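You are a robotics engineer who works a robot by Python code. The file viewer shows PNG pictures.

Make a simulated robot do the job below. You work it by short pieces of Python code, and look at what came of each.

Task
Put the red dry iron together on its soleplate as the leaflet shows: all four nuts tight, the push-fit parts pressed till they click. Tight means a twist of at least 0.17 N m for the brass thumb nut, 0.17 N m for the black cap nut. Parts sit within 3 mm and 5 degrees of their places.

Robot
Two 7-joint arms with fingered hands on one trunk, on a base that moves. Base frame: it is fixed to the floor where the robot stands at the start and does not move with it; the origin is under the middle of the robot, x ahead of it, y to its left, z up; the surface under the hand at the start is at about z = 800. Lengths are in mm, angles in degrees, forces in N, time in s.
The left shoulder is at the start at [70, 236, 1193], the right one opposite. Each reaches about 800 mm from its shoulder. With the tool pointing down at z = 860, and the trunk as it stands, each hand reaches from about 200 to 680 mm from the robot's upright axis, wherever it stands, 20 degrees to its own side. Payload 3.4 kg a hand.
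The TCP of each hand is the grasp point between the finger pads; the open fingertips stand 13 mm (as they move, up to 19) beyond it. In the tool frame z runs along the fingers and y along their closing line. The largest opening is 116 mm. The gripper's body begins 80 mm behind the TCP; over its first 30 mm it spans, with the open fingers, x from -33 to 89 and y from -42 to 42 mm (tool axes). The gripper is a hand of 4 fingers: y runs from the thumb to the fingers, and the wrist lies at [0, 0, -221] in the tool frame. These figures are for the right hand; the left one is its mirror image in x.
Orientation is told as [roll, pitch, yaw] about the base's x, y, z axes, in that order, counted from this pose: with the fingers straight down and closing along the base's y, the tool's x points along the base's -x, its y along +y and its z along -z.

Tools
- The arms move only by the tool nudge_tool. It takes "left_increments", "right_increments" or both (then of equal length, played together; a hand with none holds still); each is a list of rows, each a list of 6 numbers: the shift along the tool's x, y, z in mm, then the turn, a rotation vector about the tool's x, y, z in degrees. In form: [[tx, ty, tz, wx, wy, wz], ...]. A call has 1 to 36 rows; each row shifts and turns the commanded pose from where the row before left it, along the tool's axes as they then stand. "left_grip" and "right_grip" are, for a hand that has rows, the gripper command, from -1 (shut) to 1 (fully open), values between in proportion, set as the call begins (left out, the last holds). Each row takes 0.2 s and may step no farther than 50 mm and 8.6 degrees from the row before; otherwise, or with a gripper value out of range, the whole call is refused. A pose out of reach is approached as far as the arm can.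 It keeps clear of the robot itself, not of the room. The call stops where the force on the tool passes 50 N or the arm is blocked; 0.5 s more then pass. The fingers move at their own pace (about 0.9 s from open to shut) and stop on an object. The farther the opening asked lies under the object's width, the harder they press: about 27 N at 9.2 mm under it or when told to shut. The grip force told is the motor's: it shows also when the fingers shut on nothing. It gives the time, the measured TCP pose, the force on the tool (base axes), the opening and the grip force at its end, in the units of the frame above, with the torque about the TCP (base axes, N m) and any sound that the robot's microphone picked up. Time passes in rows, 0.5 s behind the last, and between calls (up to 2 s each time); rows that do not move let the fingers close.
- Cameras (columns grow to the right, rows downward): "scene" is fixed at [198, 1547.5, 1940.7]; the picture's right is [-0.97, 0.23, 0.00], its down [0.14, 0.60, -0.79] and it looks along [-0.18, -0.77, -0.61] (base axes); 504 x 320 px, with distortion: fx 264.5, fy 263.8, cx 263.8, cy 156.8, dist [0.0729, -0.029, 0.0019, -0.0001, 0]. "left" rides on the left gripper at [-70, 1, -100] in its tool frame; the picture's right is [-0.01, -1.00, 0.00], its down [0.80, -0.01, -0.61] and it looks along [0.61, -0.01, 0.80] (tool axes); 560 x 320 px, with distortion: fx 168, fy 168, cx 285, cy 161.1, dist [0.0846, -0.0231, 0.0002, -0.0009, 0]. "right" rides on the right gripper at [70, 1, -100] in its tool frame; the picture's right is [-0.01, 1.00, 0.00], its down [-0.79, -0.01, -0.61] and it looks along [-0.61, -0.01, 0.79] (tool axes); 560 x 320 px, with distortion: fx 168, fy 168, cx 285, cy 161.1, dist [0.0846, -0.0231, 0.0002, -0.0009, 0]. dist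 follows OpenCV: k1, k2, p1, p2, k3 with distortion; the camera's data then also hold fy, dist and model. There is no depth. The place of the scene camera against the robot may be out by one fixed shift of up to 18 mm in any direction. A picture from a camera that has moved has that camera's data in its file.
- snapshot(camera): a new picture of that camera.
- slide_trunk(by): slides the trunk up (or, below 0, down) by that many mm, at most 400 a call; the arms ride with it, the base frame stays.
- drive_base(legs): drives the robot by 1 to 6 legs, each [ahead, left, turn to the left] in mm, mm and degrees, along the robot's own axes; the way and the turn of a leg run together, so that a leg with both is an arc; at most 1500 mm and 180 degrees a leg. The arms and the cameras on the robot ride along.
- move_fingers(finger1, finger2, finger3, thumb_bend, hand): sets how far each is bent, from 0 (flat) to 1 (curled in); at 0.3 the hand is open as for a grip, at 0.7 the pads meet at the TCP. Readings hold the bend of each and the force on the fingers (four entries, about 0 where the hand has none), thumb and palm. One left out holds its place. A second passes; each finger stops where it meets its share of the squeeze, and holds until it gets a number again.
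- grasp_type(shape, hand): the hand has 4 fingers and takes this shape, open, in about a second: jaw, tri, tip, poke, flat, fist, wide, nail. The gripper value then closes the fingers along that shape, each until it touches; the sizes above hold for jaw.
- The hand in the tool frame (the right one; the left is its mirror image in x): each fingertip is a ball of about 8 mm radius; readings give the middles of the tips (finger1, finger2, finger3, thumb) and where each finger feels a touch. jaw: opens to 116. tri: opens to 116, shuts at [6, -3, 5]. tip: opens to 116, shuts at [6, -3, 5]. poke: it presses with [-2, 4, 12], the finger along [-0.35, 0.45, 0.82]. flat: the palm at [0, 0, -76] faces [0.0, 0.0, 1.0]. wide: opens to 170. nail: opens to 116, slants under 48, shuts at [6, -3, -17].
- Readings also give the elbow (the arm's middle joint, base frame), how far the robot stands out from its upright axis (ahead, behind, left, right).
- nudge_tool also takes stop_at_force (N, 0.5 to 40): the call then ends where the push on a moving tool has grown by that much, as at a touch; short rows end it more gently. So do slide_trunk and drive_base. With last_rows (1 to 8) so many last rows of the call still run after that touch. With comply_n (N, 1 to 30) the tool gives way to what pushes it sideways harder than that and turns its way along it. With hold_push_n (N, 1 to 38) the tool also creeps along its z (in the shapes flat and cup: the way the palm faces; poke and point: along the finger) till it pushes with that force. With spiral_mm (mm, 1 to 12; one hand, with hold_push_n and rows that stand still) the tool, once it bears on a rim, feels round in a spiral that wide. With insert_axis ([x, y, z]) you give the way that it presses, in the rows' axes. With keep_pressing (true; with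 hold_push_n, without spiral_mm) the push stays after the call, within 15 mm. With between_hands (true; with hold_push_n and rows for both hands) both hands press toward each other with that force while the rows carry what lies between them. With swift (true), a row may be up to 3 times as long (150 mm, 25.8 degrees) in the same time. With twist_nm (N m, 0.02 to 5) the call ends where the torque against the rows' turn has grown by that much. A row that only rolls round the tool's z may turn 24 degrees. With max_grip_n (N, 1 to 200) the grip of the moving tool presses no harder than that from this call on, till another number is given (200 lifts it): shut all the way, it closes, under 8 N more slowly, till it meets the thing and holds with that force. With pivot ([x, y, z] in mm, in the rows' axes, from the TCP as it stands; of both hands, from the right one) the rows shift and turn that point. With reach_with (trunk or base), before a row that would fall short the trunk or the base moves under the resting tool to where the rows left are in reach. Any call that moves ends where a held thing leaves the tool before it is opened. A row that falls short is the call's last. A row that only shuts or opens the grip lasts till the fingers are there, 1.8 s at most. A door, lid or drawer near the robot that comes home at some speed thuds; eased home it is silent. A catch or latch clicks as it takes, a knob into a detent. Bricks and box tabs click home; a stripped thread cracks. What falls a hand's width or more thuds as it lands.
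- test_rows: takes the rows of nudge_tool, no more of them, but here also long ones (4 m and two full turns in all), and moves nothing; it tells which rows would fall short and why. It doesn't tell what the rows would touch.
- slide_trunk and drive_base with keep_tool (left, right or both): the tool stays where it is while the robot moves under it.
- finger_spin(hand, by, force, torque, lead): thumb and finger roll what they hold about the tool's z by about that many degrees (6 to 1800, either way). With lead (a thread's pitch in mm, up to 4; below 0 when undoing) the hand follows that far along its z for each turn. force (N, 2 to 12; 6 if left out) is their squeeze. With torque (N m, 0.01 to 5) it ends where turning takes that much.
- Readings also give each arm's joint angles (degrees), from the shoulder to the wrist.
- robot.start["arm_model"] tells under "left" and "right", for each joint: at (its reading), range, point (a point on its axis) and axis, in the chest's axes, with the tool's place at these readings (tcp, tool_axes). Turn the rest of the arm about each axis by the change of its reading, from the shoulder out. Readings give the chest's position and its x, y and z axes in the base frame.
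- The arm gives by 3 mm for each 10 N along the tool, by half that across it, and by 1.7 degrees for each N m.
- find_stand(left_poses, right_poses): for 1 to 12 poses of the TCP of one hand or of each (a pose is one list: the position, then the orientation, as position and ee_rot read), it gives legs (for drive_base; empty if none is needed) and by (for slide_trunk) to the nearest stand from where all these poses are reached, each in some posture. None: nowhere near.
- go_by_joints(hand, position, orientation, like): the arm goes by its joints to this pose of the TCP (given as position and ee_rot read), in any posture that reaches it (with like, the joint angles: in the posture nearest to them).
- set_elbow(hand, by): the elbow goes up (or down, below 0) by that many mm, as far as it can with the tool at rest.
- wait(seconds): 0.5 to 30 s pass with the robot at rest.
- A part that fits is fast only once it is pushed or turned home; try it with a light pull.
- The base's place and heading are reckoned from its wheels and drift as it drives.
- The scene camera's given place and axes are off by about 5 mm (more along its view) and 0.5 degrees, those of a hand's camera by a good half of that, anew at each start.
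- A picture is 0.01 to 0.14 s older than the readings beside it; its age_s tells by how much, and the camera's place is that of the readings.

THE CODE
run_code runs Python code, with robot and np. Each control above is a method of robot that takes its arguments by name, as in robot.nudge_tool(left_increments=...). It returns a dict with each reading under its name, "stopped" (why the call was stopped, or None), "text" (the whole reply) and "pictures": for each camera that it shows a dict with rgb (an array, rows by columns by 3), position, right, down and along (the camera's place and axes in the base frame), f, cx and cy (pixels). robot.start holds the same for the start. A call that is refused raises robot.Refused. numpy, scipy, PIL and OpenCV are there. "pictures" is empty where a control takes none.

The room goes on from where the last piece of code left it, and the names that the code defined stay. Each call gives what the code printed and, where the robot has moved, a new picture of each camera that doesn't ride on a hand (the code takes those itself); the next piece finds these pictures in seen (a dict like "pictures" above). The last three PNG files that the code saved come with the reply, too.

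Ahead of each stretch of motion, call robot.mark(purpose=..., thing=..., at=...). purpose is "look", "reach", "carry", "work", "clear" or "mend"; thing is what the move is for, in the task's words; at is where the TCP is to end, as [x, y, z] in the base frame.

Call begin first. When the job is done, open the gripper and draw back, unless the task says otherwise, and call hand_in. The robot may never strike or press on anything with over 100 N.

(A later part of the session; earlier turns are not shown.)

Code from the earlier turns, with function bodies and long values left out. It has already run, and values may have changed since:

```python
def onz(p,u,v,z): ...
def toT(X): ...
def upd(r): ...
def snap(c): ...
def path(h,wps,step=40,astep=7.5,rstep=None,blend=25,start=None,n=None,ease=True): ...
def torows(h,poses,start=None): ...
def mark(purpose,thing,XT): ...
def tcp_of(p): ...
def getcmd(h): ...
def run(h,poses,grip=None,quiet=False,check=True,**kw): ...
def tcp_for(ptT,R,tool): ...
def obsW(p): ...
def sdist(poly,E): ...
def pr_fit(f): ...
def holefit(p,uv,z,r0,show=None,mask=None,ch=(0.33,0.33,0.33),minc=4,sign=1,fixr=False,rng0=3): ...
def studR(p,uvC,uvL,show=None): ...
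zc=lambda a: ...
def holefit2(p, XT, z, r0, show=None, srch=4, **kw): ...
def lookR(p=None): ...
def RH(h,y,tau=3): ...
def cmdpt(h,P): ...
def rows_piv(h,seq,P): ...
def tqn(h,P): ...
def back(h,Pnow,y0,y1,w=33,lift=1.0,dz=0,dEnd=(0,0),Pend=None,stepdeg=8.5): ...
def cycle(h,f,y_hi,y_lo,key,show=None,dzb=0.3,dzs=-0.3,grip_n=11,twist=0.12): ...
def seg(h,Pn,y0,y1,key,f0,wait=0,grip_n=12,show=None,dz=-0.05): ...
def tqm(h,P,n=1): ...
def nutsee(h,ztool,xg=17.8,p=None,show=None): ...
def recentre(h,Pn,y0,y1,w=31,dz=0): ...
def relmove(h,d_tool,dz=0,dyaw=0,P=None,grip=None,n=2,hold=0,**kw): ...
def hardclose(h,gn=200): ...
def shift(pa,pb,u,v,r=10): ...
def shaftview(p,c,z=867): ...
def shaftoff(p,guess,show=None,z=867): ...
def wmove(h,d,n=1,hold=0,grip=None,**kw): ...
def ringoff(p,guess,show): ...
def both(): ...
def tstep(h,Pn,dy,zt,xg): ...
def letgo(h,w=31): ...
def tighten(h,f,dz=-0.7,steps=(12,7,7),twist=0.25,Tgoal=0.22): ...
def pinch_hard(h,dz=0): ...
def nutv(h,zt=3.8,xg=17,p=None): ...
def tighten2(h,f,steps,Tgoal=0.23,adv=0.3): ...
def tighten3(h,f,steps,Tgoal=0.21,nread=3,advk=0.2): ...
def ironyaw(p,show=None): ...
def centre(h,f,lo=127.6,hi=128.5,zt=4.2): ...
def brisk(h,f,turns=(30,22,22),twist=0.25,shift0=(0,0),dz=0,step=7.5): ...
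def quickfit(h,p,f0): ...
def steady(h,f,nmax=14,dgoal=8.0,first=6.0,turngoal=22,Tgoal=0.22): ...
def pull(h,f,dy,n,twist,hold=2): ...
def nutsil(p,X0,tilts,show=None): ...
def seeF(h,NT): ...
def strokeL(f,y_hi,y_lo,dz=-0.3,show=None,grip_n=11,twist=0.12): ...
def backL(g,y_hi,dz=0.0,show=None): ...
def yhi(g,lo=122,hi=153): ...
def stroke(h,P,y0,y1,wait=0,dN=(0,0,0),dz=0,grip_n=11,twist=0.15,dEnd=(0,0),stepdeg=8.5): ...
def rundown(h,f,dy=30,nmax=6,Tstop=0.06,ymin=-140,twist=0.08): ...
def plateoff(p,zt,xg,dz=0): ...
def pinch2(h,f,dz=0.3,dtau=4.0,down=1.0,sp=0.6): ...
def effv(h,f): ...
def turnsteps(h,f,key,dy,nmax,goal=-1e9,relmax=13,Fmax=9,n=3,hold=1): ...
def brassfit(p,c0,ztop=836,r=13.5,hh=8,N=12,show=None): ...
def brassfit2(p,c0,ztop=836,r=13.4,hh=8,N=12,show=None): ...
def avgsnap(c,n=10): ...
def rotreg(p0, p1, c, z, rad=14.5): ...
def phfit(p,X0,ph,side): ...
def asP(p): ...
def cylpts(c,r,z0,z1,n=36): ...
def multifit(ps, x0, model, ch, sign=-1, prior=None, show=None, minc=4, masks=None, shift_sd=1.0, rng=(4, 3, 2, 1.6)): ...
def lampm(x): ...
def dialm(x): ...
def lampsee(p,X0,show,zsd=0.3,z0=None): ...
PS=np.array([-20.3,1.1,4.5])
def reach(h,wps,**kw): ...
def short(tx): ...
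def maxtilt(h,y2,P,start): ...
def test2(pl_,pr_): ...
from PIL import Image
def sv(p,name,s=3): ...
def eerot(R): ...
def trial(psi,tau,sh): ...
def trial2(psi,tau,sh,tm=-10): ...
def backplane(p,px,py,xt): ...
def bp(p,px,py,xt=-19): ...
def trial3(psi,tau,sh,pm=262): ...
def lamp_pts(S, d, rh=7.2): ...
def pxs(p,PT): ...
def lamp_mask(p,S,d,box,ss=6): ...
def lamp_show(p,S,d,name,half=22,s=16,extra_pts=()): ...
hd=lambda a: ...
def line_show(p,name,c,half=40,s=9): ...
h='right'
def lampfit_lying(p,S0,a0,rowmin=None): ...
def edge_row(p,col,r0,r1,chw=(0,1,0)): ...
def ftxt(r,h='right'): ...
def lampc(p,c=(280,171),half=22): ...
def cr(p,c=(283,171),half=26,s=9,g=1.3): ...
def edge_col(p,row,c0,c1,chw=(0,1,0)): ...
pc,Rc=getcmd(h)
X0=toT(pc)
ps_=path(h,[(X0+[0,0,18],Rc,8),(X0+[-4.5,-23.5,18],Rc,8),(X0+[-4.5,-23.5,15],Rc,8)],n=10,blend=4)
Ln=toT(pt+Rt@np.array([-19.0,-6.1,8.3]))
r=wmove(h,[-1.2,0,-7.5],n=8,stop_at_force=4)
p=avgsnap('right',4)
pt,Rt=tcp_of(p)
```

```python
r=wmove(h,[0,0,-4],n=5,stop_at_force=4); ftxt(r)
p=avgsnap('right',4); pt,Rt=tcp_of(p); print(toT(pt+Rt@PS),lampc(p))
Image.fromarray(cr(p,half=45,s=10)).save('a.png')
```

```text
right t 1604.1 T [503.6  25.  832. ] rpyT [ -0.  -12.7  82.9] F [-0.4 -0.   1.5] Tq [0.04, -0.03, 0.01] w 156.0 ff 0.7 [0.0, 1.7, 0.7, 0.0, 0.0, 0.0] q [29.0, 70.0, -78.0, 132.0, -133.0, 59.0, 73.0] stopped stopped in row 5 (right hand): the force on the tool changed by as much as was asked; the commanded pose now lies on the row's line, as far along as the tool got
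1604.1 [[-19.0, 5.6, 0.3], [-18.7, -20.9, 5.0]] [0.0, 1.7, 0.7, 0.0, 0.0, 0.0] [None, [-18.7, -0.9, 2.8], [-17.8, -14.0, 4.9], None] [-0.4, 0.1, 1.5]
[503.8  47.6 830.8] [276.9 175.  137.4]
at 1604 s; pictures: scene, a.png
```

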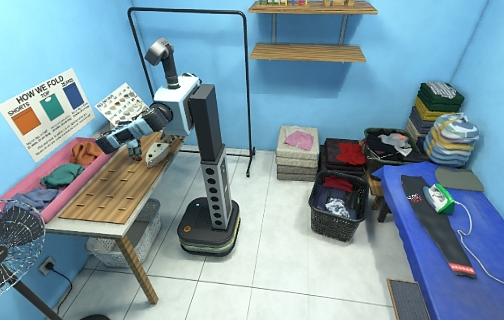

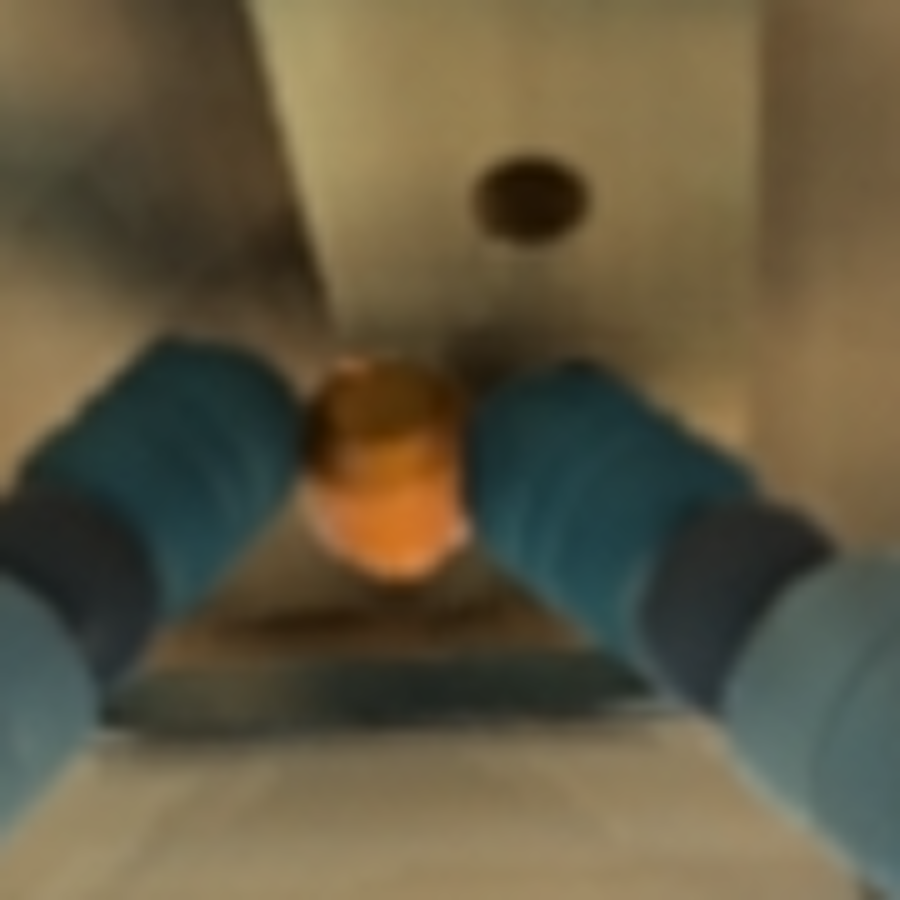

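```python
r=wmove(h,[0,0,0.6],n=1,max_grip_n=7); ftxt(r); print(r['right_bend'])
r=robot.move_fingers(finger2=0.76,finger3=0.68,hand='right'); upd(r); ftxt(r); print(r['right_bend'])
p=avgsnap('right',4); pt,Rt=tcp_of(p); print(toT(pt+Rt@PS),lampc(p))
Image.fromarray(cr(p,half=45,s=10)).save('a.png')
```

```text
right t 1604.8 T [505.3  26.1 832.3] rpyT [  0.  -12.7  83. ] F [-0.5 -0.3  0.5] Tq [0.01, -0.01, -0.02] w 156.0 ff 0.9 [0.0, 1.0, 0.6, 0.0, 0.1, 0.1] q [29.0, 70.0, -77.0, 132.0, -132.0, 59.0, 73.0] stopped None
1604.8 [[-19.3, 6.7, 3.2], [-18.9, -22.1, 6.2]] [0.0, 1.0, 0.6, 0.0, 0.1, 0.1] [None, [-18.1, -1.1, 4.1], [-18.0, -13.9, 6.2], None] [-0.6, -0.1, 0.5]
[0.08, 0.72, 0.6, 0.12]
1605.7 [[-18.9, 3.6, 1.0], [-19.7, -22.4, 7.0]] [0.1, 1.6, 2.0, 0.0, 0.0, 0.0] [None, [-18.5, -2.7, 2.8], [-18.3, -16.3, 5.9], None] [0.3, 0.2, 0.1]
[0.08, 0.73, 0.6, 0.12]
[504.2  45.4 832. ] [274.8 174.6 132.4]
at 1606 s; pictures: scene, a.png
```

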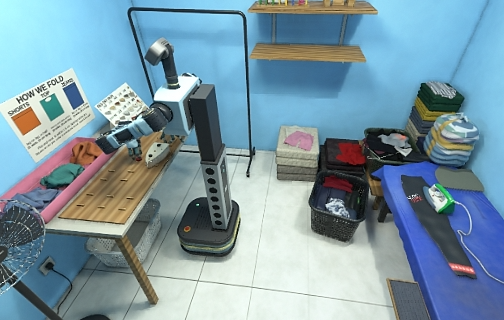

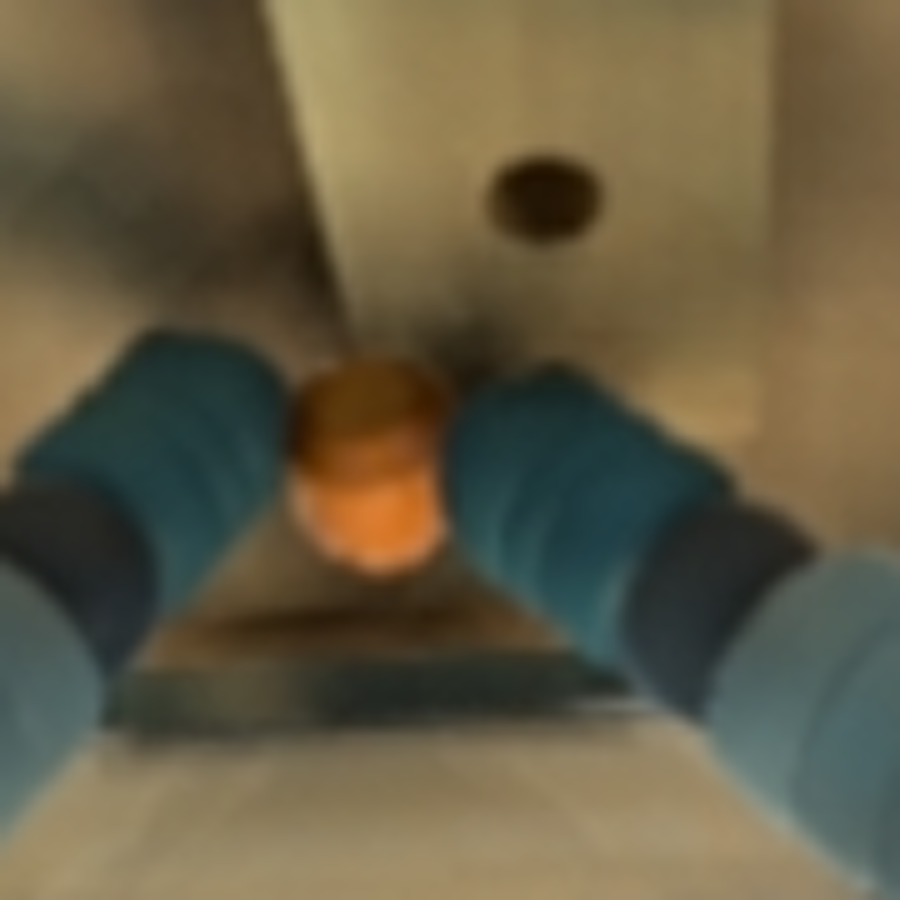

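```python
LT=np.array([-20.3,-8.2,4.3])
r=wmove(h,[0,0,8],n=3); ftxt(r)
q=snap('right'); print(lampc(q))
r=robot.wait(seconds=1.0); upd(r); ftxt(r); q2=snap('right'); print(lampc(q2))
Image.fromarray(np.hstack([cr(q,half=35,s=10),cr(q2,half=35,s=10)])).save('a.png')
def W(P,psi,tau,step=30):
    R=RH('right',psi,tau); return (tcp_for(P,R,LT),R,step)
wA=[W((516,48,885),95,8,14),W((530,80,905),170,0),W((520,130,908),258,-10)]
wB=[W((508,155,908),260,-64),W((498.5,166,898),210,-77)]
print(reach(h,wA,astep=8.2)); 
ps_=path(h,wA+wB,astep=8.3); print(len(ps_))
ps2=ps_[::2]+([ps_[-1]] if len(ps_)%2==0 else [])
print(robot.test_rows(right_increments=torows(h,ps2,start=getcmd(h)))['text'][:400])
```

```text
right t 1606.8 T [503.6  25.8 840.6] rpyT [  0.  -12.6  83. ] F [-1.  -0.1 -0.3] Tq [0.03, -0.03, 0.0] w 156.0 ff 1.0 [0.0, 1.6, 1.7, 0.1, 0.0, 0.0] q [29.0, 71.0, -77.0, 133.0, -132.0, 60.0, 73.0] stopped None
1606.8 [[-18.9, 3.6, 1.0], [-19.7, -22.4, 7.0]] [0.0, 1.6, 1.7, 0.1, 0.0, 0.0] [None, [-17.8, -2.0, 4.3], [-17.8, -14.8, 6.7], None] [-1.0, 0.3, -0.3]
[275.1 172.8 171. ]
1607.8 [[-18.9, 3.6, 1.0], [-19.7, -22.4, 7.0]] [0.0, 1.6, 1.7, 0.0, 0.0, 0.0] [None, [-17.5, -2.3, 4.1], [-18.2, -14.5, 5.8], None] [-0.6, 0.3, 0.0]
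[275.1 173.4 148.9]
(24, 'every row is in reach')
37
every row is in reach
right fingertips at the last pose, as now bent (base frame): [[540.0, -111.0, 939.0], [524.0, -31.0, 900.0], [526.0, -4.0, 899.0], [511.0, 57.0, 939.0]]
at 1608 s; pictures: scene, a.png
```

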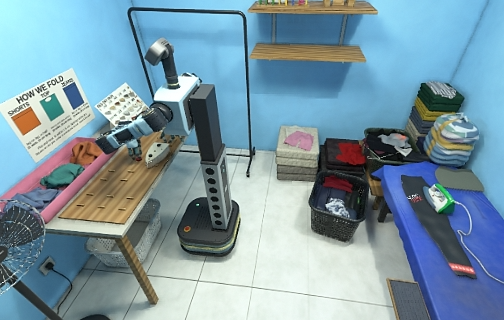

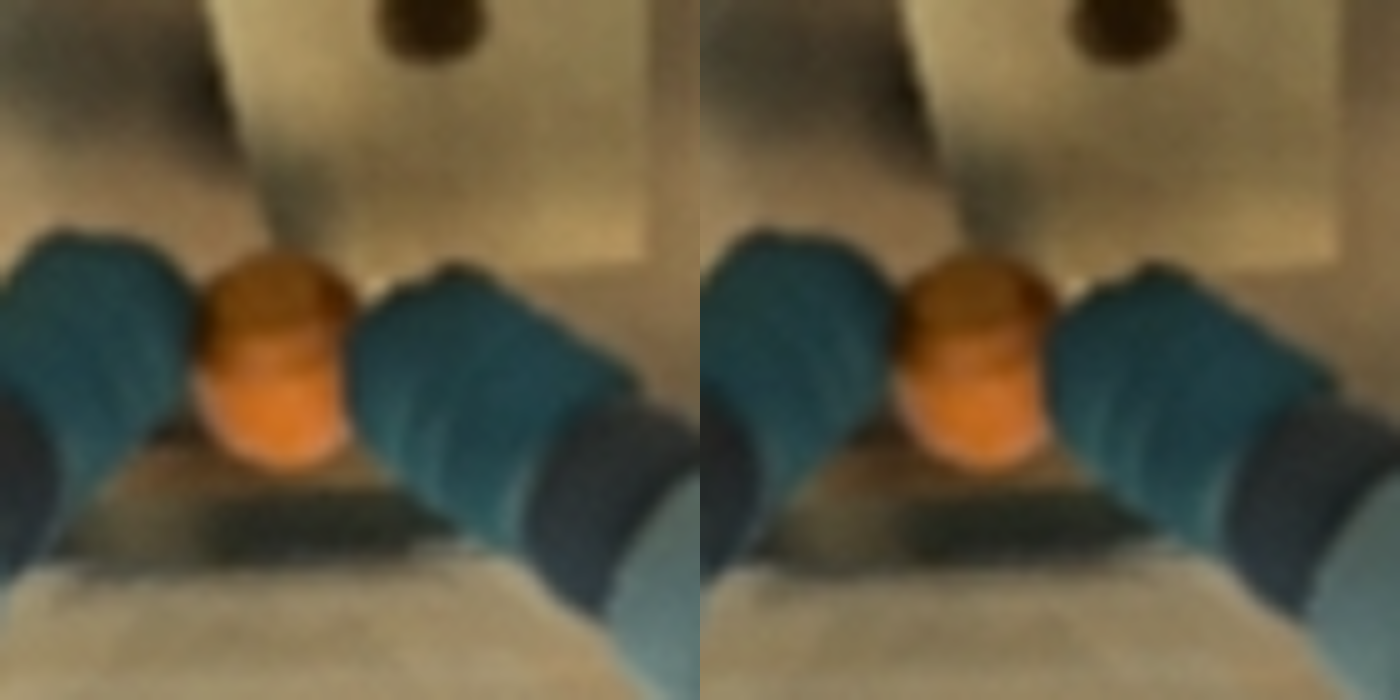

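```python
mark('carry','orange lamp',wB[-1][0])
r=run(h,path(h,wA,astep=7.5)); ftxt(r)
q=snap('right'); print(lampc(q))
print(reach(h,wB,astep=6.5))
sv(q,'r.png')
```

```text
right t 1613.7 T [531.6 148.8 914.6] rpyT [   0.    10.2 -102. ] F [-0.1  0.2 -0.8] Tq [0.01, 0.0, 0.02] w 156.0 ff 1.8 [0.1, 1.5, 1.6, 0.0, 0.0, 0.0] q [61.0, 44.0, -93.0, 133.0, -124.0, 78.0, -77.0] stopped None
1613.7 [[-18.9, 3.6, 1.0], [-19.7, -22.4, 7.0]] [0.1, 1.5, 1.6, 0.0, 0.0, 0.0] [None, [-17.7, -1.2, 3.8], [-18.3, -15.4, 5.9], None] [0.0, 0.2, -0.8]
[276.5 165.1  12.4]
(17, 'every row is in reach')
at 1614 s; pictures: scene, r.png
```

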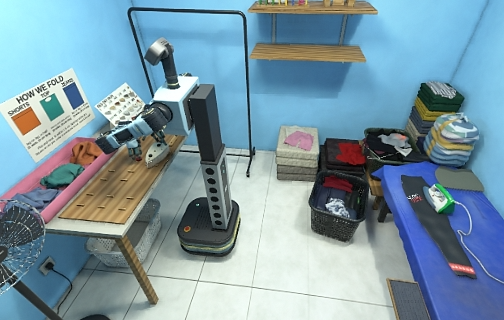

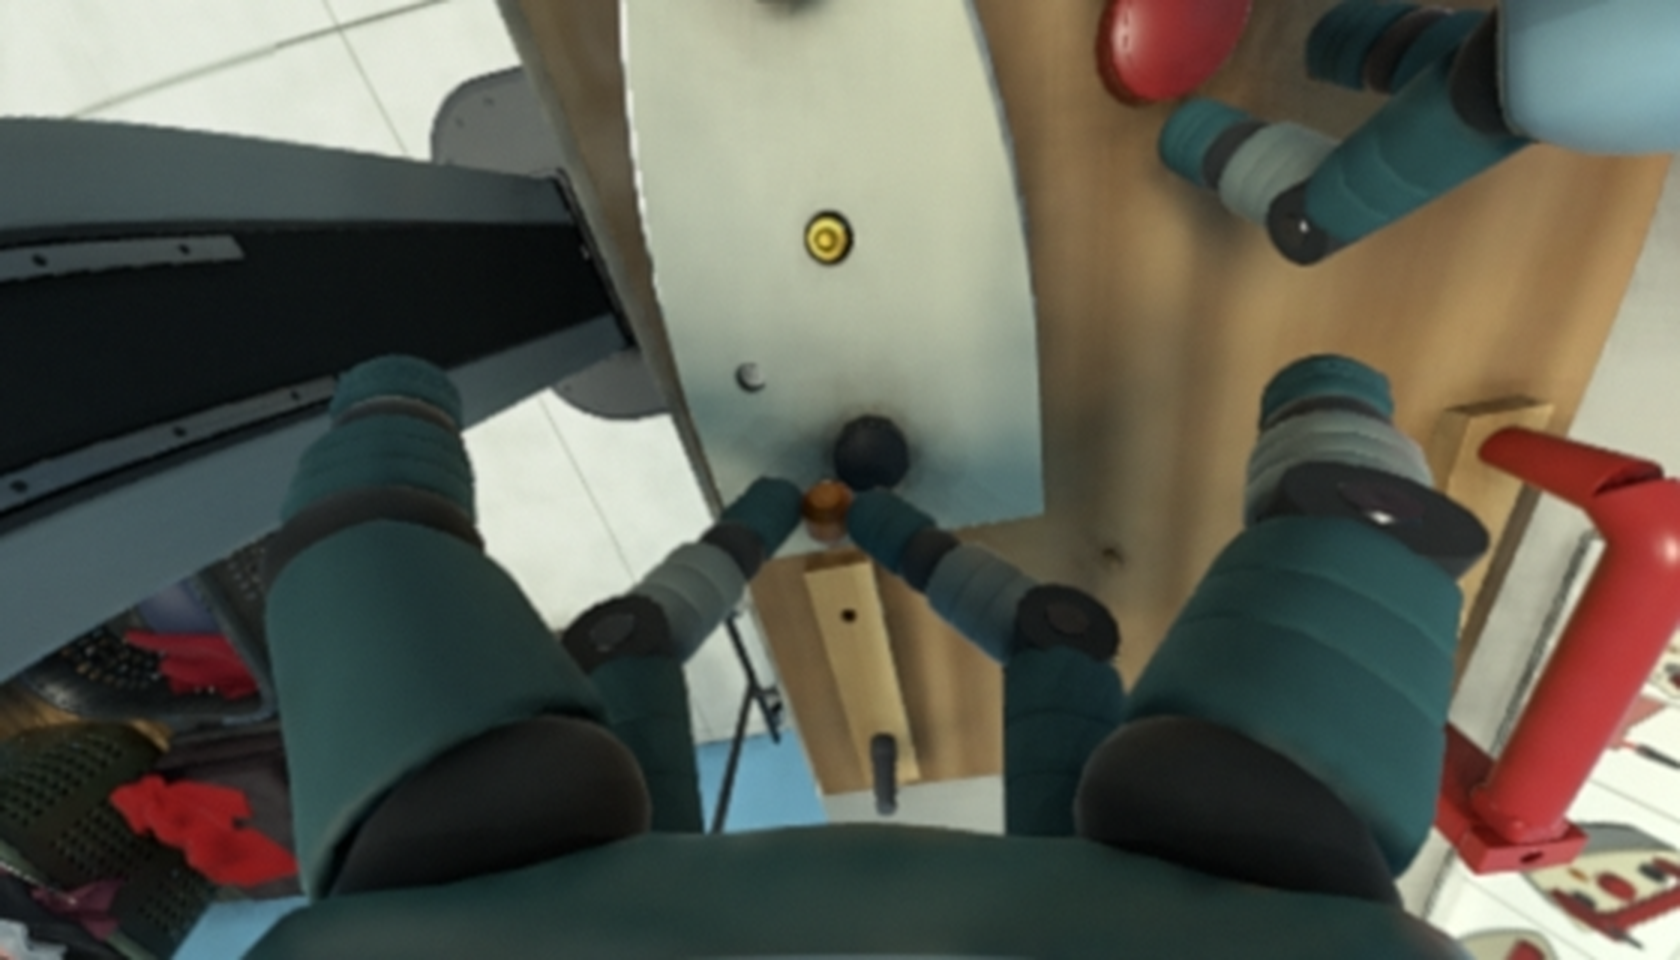

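```python
qA=q
r=run(h,path(h,wB,astep=6.0)); ftxt(r)
p=avgsnap('right',8); pt,Rt=tcp_of(p); print(toT(pt+Rt@LT))
sv(p,'r.png'); Image.fromarray(cr(p,c=(278,178),half=35,s=14,g=1.2)).save('a.png')
```

```text
right t 1618.2 T [501.9 159.5 919.7] rpyT [  -0.4   76.8 -150.2] F [ 0.7 -0.4  1.2] Tq [-0.01, 0.01, 0.02] w 156.0 ff 1.2 [0.0, 1.2, 1.4, 0.0, 0.0, 0.1] q [-21.0, 52.0, -67.0, 128.0, -91.0, -45.0, -169.0] stopped None
1618.2 [[-18.9, 3.6, 1.0], [-18.9, -20.0, 7.2]] [0.0, 1.2, 1.4, 0.0, 0.0, 0.1] [None, [-18.0, -2.3, 3.8], [-18.0, -14.9, 6.8], None] [0.5, -0.6, 1.2]
[497.5 165.2 898.1]
at 1618 s; pictures: scene, r.png, a.png
```

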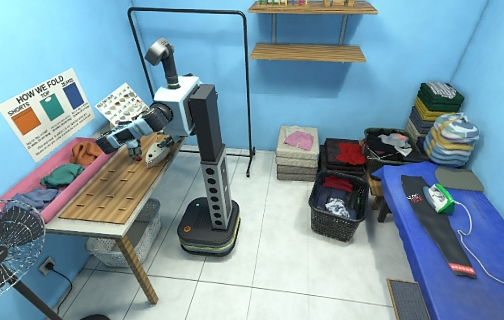

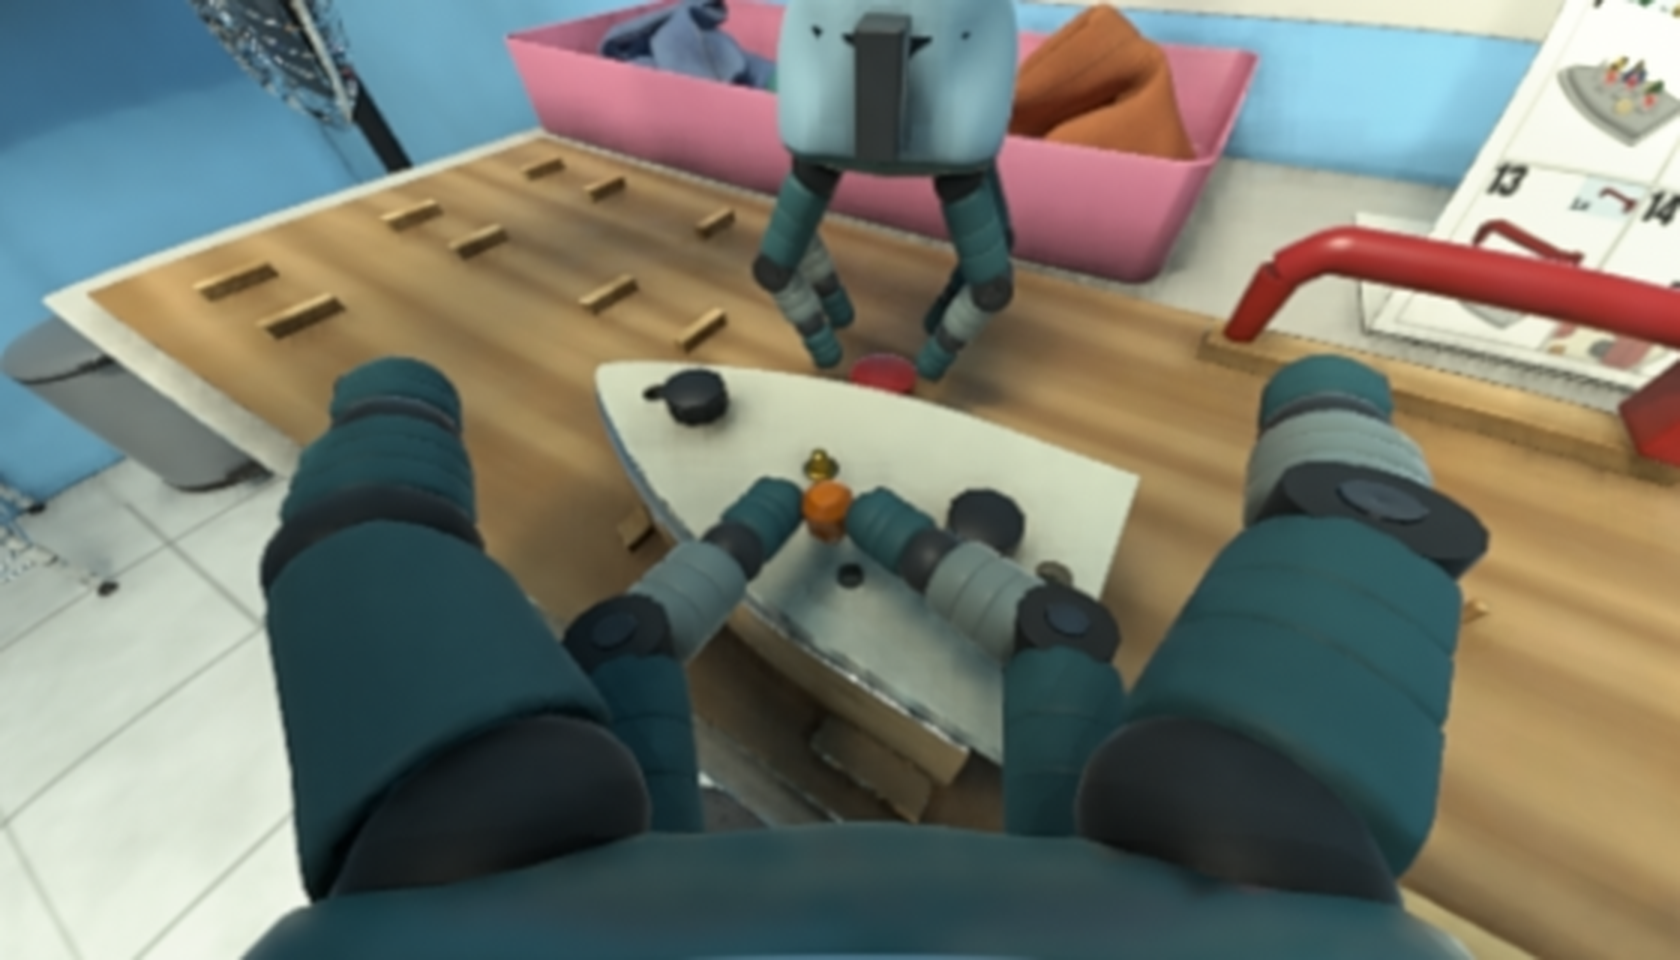

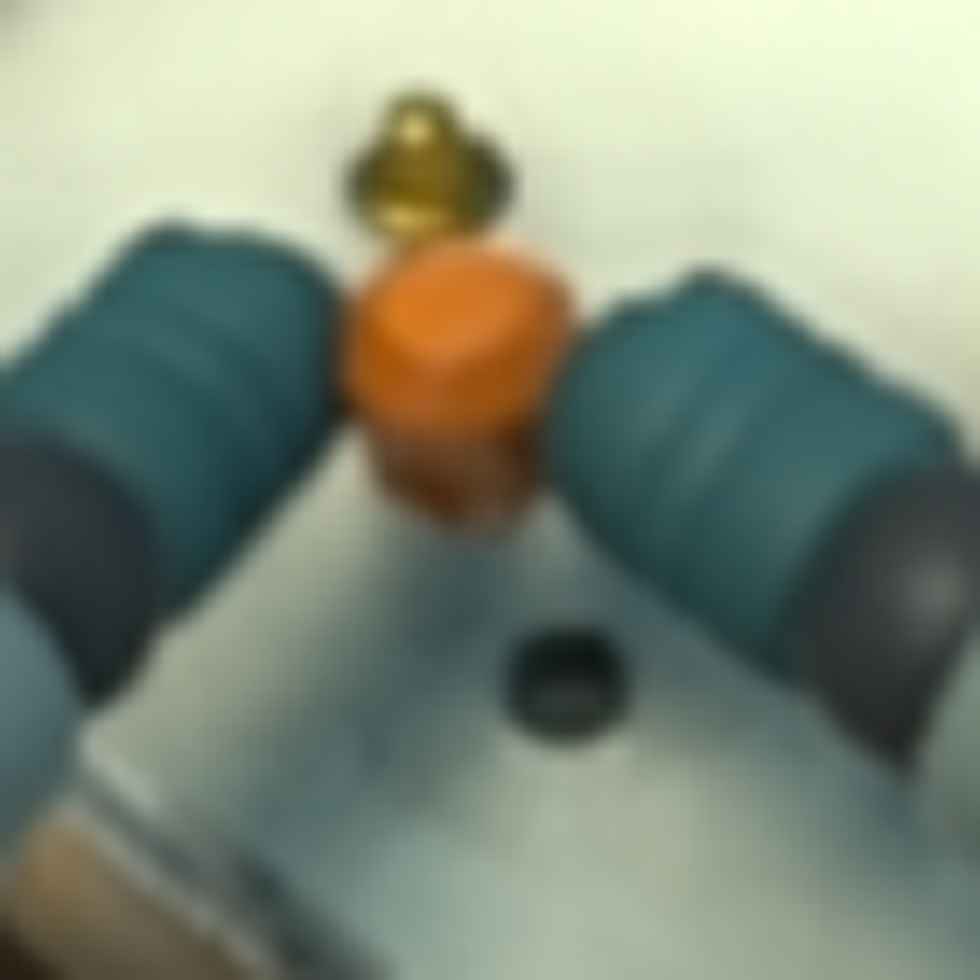

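```python
Hh=holefit2(p,toT(onz(p,243+567/14-0.5,143+685/14-0.5,867)),867,4.4,show='b.png'); print(Hh)
Ln=toT(pt+Rt@np.array([-20.3,-7.5,4.6])); print(Ln)
dn=np.array([0,0,-1.])
lamp_show(p,Ln+5.5*dn,dn,'a.png',half=20,s=20,extra_pts=[Ln])
```

```text
Traceback (most recent call last):
  File "code563", line 1, in <module>
    Hh=holefit2(p,toT(onz(p,243+567/14-0.5,143+685/14-0.5,867)),867,4.4,show='b.png'); print(Hh)
  File "code334", line 9, in holefit2
    return holefit(p,proj(q,toB(best[1])),z,r0,show,rng0=2,**kw)
  File "code331", line 8, in holefit
    if show is not None: show.append(showE(p,mk(x),E,gn=1.1,pad=5))
                         ^^^^^^^^^^^
AttributeError: 'str' object has no attribute 'append'
at 1618 s; pictures: none, as the robot has not moved
```

```python
sh=[]; Hh=holefit2(p,toT(onz(p,243+567/14-0.5,143+685/14-0.5,867)),867,4.4,show=sh); print(Hh); print(toT(onz(p,243+567/14-0.5,143+685/14-0.5,867)))
Ln=toT(pt+Rt@np.array([-20.3,-7.5,4.6])); print(Ln)
dn=np.array([0,0,-1.])
lamp_show(p,Ln+5.5*dn,dn,'a.png',half=20,s=20,extra_pts=[Ln])
```

```text
Traceback (most recent call last):
  File "code334", line 9, in holefit2
    return holefit(p,proj(q,toB(best[1])),z,r0,show,rng0=2,**kw)
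  File "code331", line 8, in holefit
    if show is not None: show.append(showE(p,mk(x),E,gn=1.1,pad=5))
                                     ~~~~~^^^^^^^^^^^^^^^^^^^^^^^^
  File "code318", line 23, in showE
    im=gain(crop(p,*box,s+1e-6,None,5),gn); d=ImageDraw.Draw(im,'RGBA'); uv=(np.r_[poly,poly[:1]]-box[:2])*s; d.line([tuple(x) for x in uv],fill=(255,0,255,200))
            ~~~~^^^^^^^^^^^^^^^^^^^^^^
  File "code2", line 56, in crop
    im=Image.fromarray(im); d=ImageDraw.Draw(im,'RGBA')
TypeError: Cannot handle this data type: (1, 1, 3), <f4
at 1618 s; pictures: none, as the robot has not moved
```

```python
H0=toT(onz(p,243+567/14-0.5,143+685/14-0.5,867))
Hh=holefit2(p,H0,867,4.4); print(Hh,H0)
Ln=toT(pt+Rt@np.array([-20.3,-7.5,4.6])); print(Ln)
dn=np.array([0,0,-1.])
lamp_show(p,Ln+5.5*dn,dn,'a.png',half=20,s=20,extra_pts=[Ln])
```

```text
[499.6 159.5   4.4] [499.7 159.4 867. ]
[498.1 164.8 898.1]
at 1618 s; pictures: a.png
```

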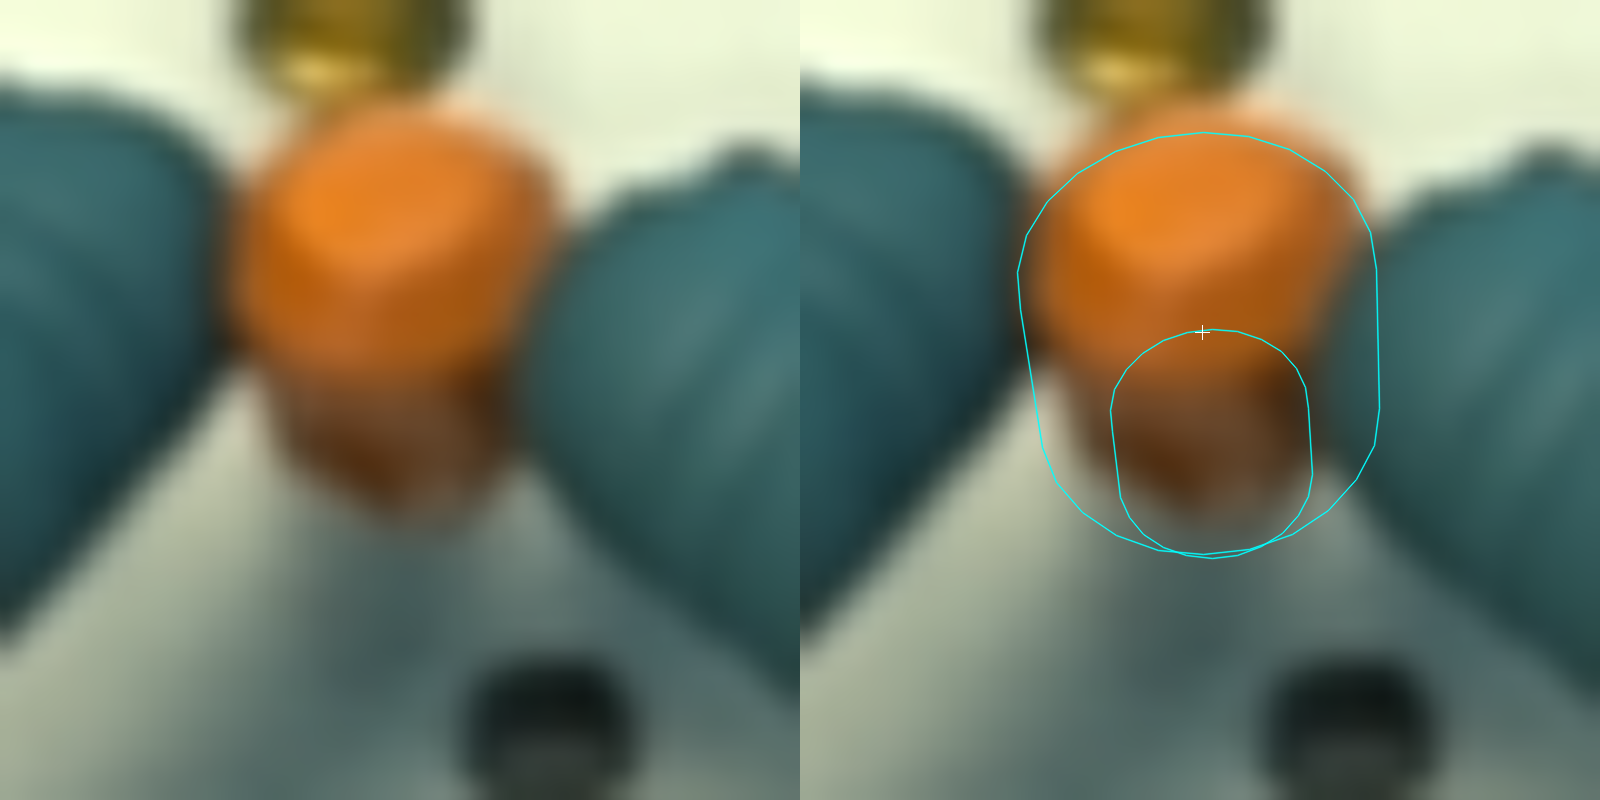

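```python
for z in [864,867,870]:
    a=holefit2(p,toT(onz(p,1053/3-0.33,573/3-0.33,z)),z,5.6)
    b=toT(onz(p,243+430/14-0.5,143+190/14-0.5,z))
    c=holefit2(p,toT(onz(p,243+567/14-0.5,143+685/14-0.5,z)),z,4.4)
    f=toT(onz(p,655/3-0.33,393/3-0.33,z))
    print(z,'rear',a,'shaft',b,'lamp',c,'front',f,'d',np.linalg.norm(a[:2]-f[:2]).round(1),np.linalg.norm(a[:2]-b[:2]).round(1),np.linalg.norm(a[:2]-c[:2]).round(1))
z=867
b=toT(onz(qA,828/3-0.33,238/3-0.33,z)); c=holefit2(qA,toT(onz(qA,751/3-0.33,377/3-0.33,z)),z,4.4); print('prev pic: shaft',b,'lamp hole',c,np.linalg.norm(b[:2]-c[:2]))
print(np.hypot(530.7-534.5,111-276),np.hypot(530.7-533.5,111-194),np.hypot(530.7-498.5,111-166),np.hypot(533.5-498.5,194-166))
```

```text
864 rear [532.8 105.1   5.6] shaft [535.2 193.3 864. ] lamp [501.  160.4   4.5] front [537.  279.6 864. ] d 174.6 88.3 63.8
867 rear [530.7 105.3   5.4] shaft [533.  191.7 867. ] lamp [499.6 159.5   4.4] front [534.8 276.2 867. ] d 171.0 86.4 62.5
870 rear [528.6 105.6   5.3] shaft [530.9 190.2 870. ] lamp [498.1 158.6   4.3] front [532.7 272.9 870. ] d 167.3 84.6 61.1
prev pic: shaft [532.  194.9 867. ] lamp hole [498.3 160.6   4.8] 48.04856778661366
165.0437517750975 83.04721548613175 63.73256624364033 44.82186966202994
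at 1618 s; pictures: none, as the robot has not moved
```

```python
LT=np.array([-20.3,-7.5,5.6])
r=wmove(h,[-0.2,-6.2,-12.5],n=6); ftxt(r)
p=avgsnap('right',8); pt,Rt=tcp_of(p); Ln=toT(pt+Rt@LT); print(Ln)
def ringpts(C,r,n=16): return [np.array(C)+r*np.array([np.cos(a),np.sin(a),0]) for a in np.linspace(0,2*np.pi,n,endpoint=False)]
lamp_show(p,Ln+4.8*dn,dn,'a.png',half=20,s=20,extra_pts=ringpts([Ln[0],Ln[1],868],4.4))
```

```text
right t 1619.9 T [501.4 153.  907. ] rpyT [  -0.4   76.8 -150.4] F [-0.2  0.2 -0.2] Tq [-0.0, 0.01, -0.01] w 156.0 ff 1.1 [0.0, 1.3, 1.3, 0.0, 0.1, 0.1] q [-20.0, 52.0, -67.0, 125.0, -93.0, -45.0, -165.0] stopped None
1619.9 [[-18.9, 3.6, 1.0], [-18.9, -20.0, 7.2]] [0.0, 1.3, 1.3, 0.0, 0.1, 0.1] [None, [-17.7, -2.5, 3.9], [-17.8, -14.9, 5.5], None] [-0.1, 0.3, -0.2]
[499.2 160.3 886.5]
at 1620 s; pictures: scene, a.png
```

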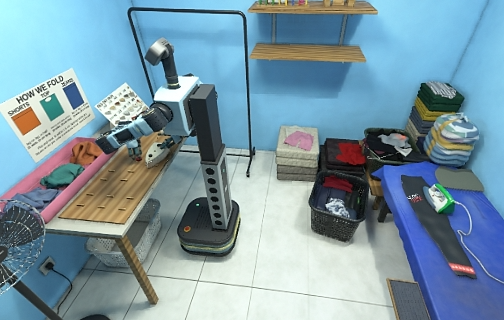

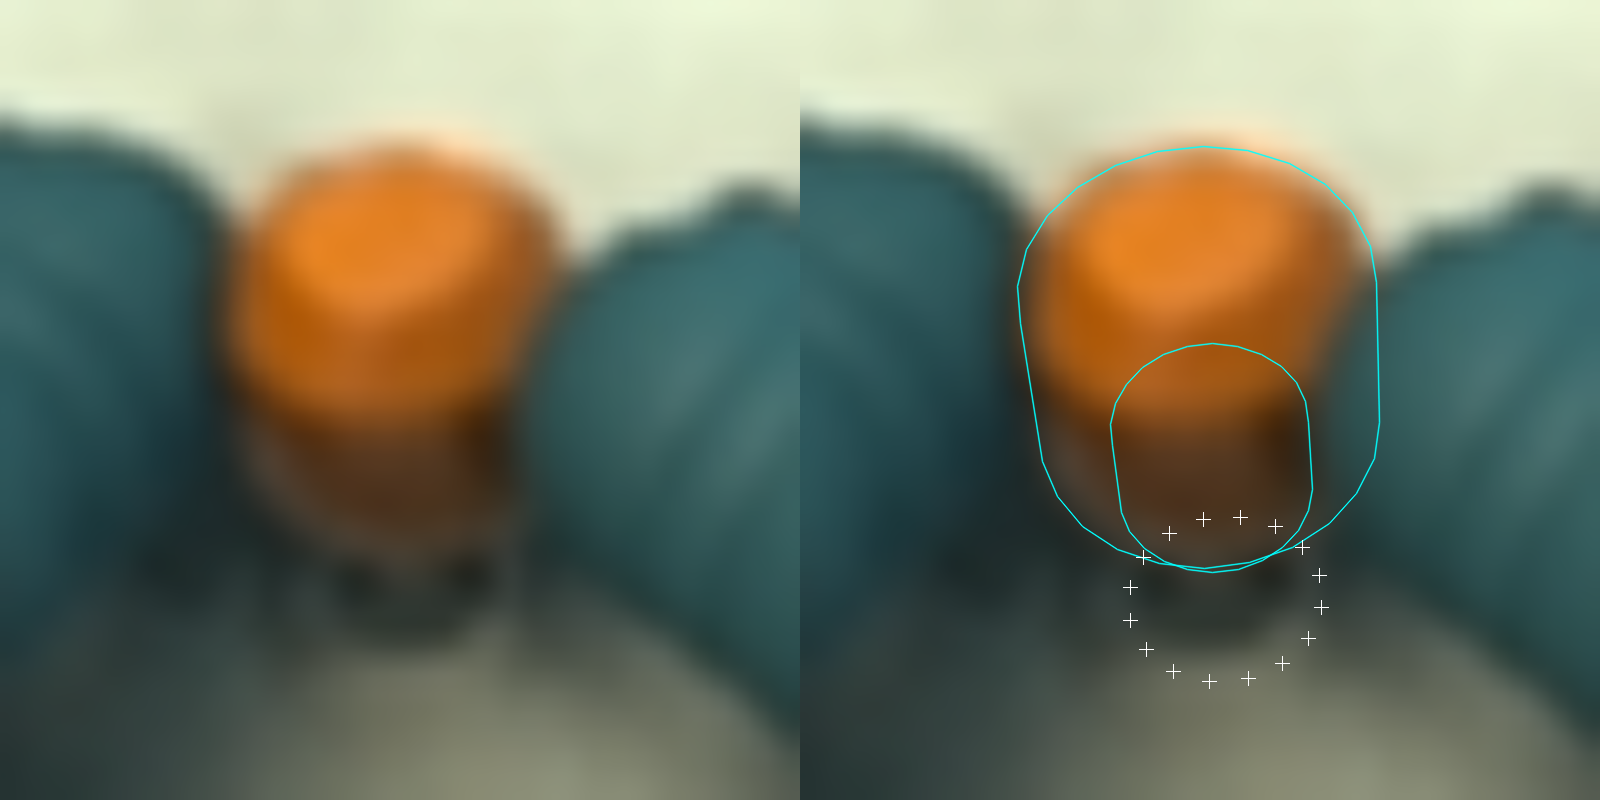

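```python
mark('carry','orange lamp',toT(getcmd(h)[0])+[0.4,0.6,-11])
r=wmove(h,[0.4,0.6,-3],n=2)
r=wmove(h,[0,0,-9],n=12,stop_at_force=1.5); ftxt(r)
p=avgsnap('right',8); pt,Rt=tcp_of(p); Ln=toT(pt+Rt@LT); print(Ln)
lamp_show(p,Ln+4.8*dn,dn,'a.png',half=20,s=20,extra_pts=ringpts([Ln[0],Ln[1],868],4.4)); sv(p,'r.png')
```

```text
right t 1620.6 T [502.5 154.7 902.6] rpyT [  -0.4   76.9 -150.3] F [0.2 0.5 0.9] Tq [0.01, 0.0, -0.03] w 156.0 ff 0.8 [0.0, 1.4, 1.2, 0.1, 0.0, 0.0] q [-20.0, 52.0, -67.0, 124.0, -93.0, -45.0, -165.0] stopped None
right t 1623.3 T [503.6 153.8 895.4] rpyT [  -0.4   76.7 -150.3] F [-0.1 -0.4  1.1] Tq [-0.01, 0.01, 0.02] w 156.0 ff 0.1 [0.0, 0.0, 0.1, 0.0, 0.1, 0.0] q [-20.0, 51.0, -68.0, 122.0, -94.0, -45.0, -163.0] stopped None
1623.3 [[-18.9, 3.6, 1.0], [-18.7, -19.2, 6.3]] [0.0, 0.0, 0.1, 0.0, 0.1, 0.0] None [-0.2, -0.3, 1.1]
[498.3 161.3 873. ]
at 1624 s; pictures: scene, a.png, r.png
```

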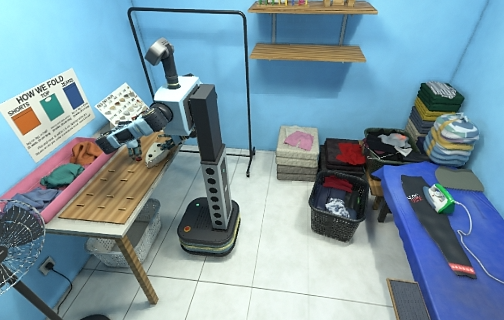

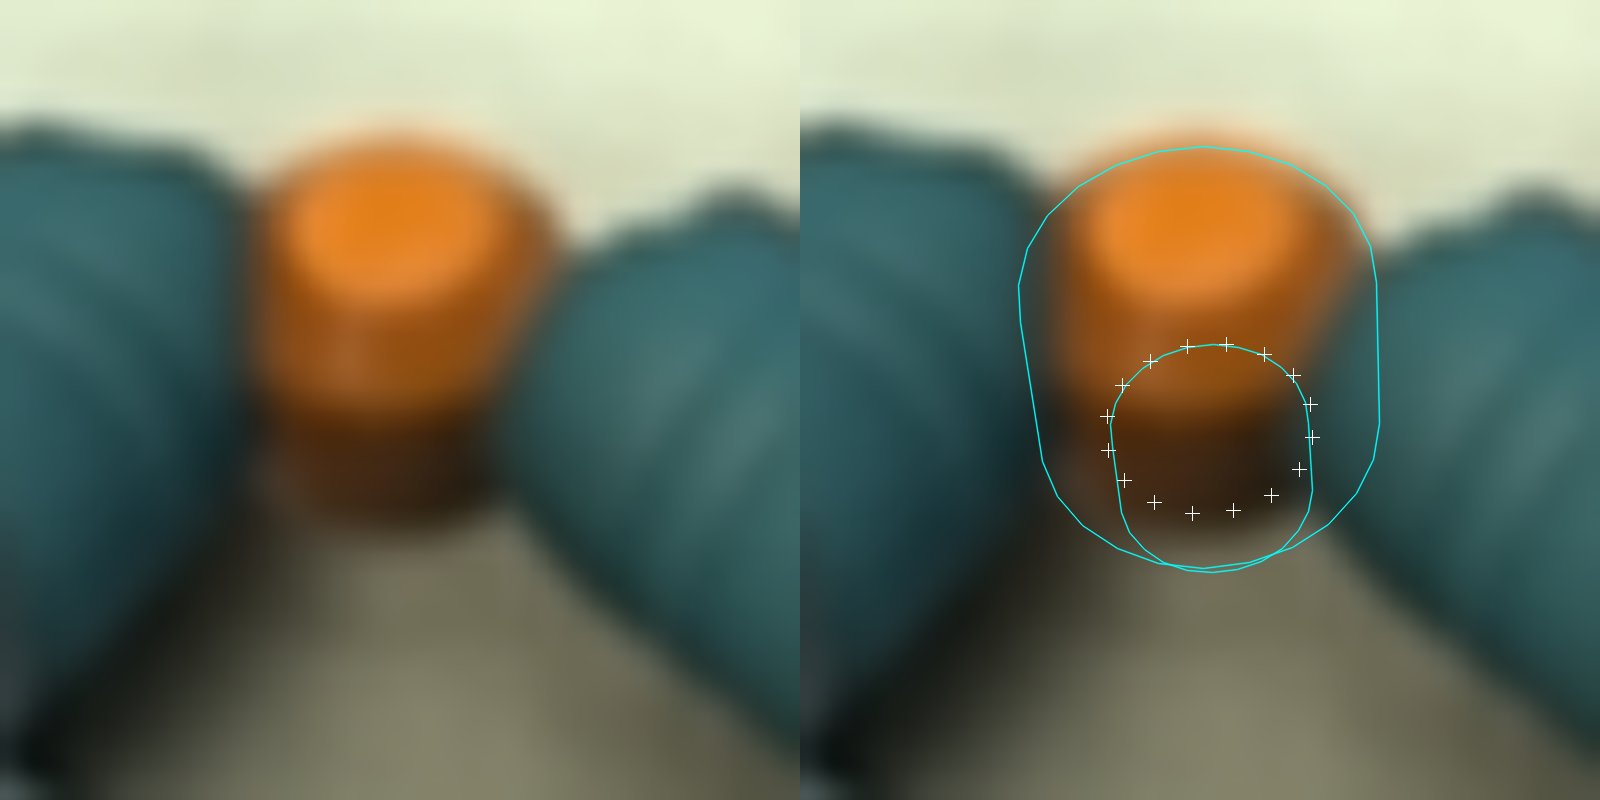

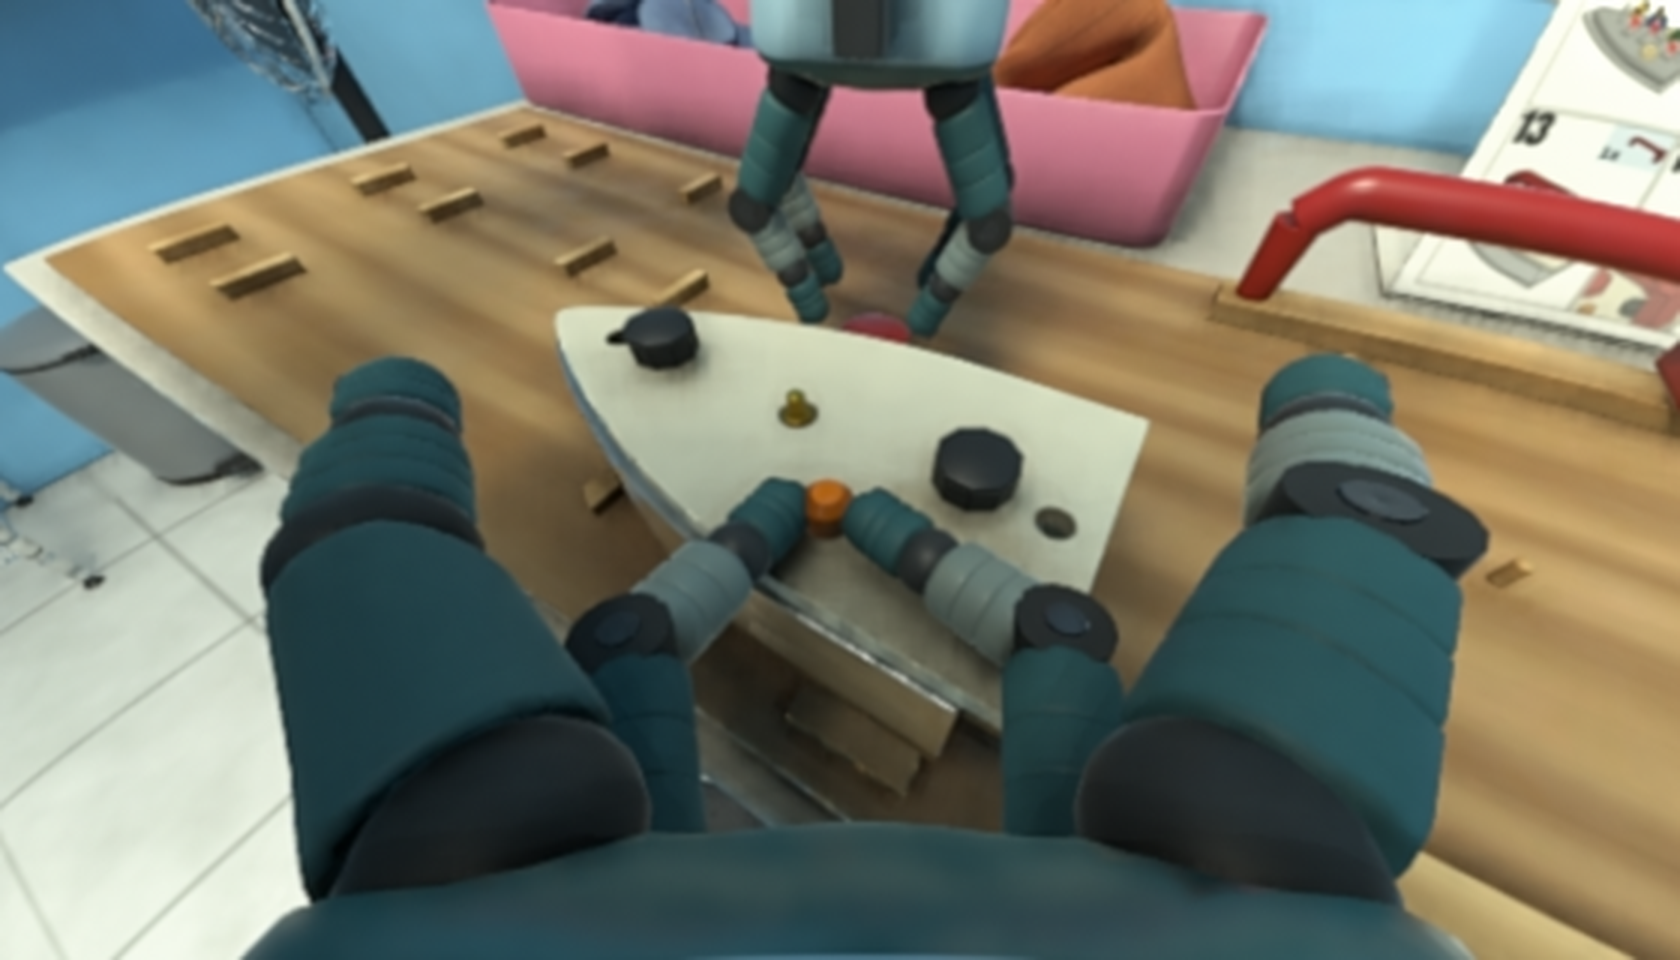

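```python
p_in=p
mark('clear','orange lamp',toT(getcmd(h)[0])+[0,0,19])
r=robot.move_fingers(finger2=0.68,finger3=0.56,hand='right'); upd(r); ftxt(r)
r=wmove(h,[0,0,19],n=6,max_grip_n=200); ftxt(r)
p=avgsnap('right',8); pt,Rt=tcp_of(p); print(toT(pt+Rt@LT))
Image.fromarray(cr(p,c=(278,178),half=35,s=14,g=1.3)).save('a.png'); sv(p,'r.png')
```

```text
1627.3 [[-18.7, 11.6, 4.6], [-19.5, -26.8, 4.2]] [0.0, 0.0, 0.0, 0.0, 0.0, 0.0] None [0.3, -1.0, -0.9]
right t 1629.1 T [503.9 154.7 914.2] rpyT [  -0.3   76.8 -150.3] F [-0.9 -0.   0.7] Tq [0.03, -0.01, -0.01] w 156.0 ff 0.0 [0.1, 0.0, 0.0, 0.0, 0.0, 0.0] q [-21.0, 52.0, -67.0, 127.0, -92.0, -45.0, -167.0] stopped None
1629.1 [[-18.7, 11.6, 4.6], [-19.2, -27.6, 5.1]] [0.1, 0.0, 0.0, 0.0, 0.0, 0.0] None [-0.9, 0.3, 0.7]
[499.3 160.9 892.2]
at 1629 s; pictures: scene, a.png, r.png
```

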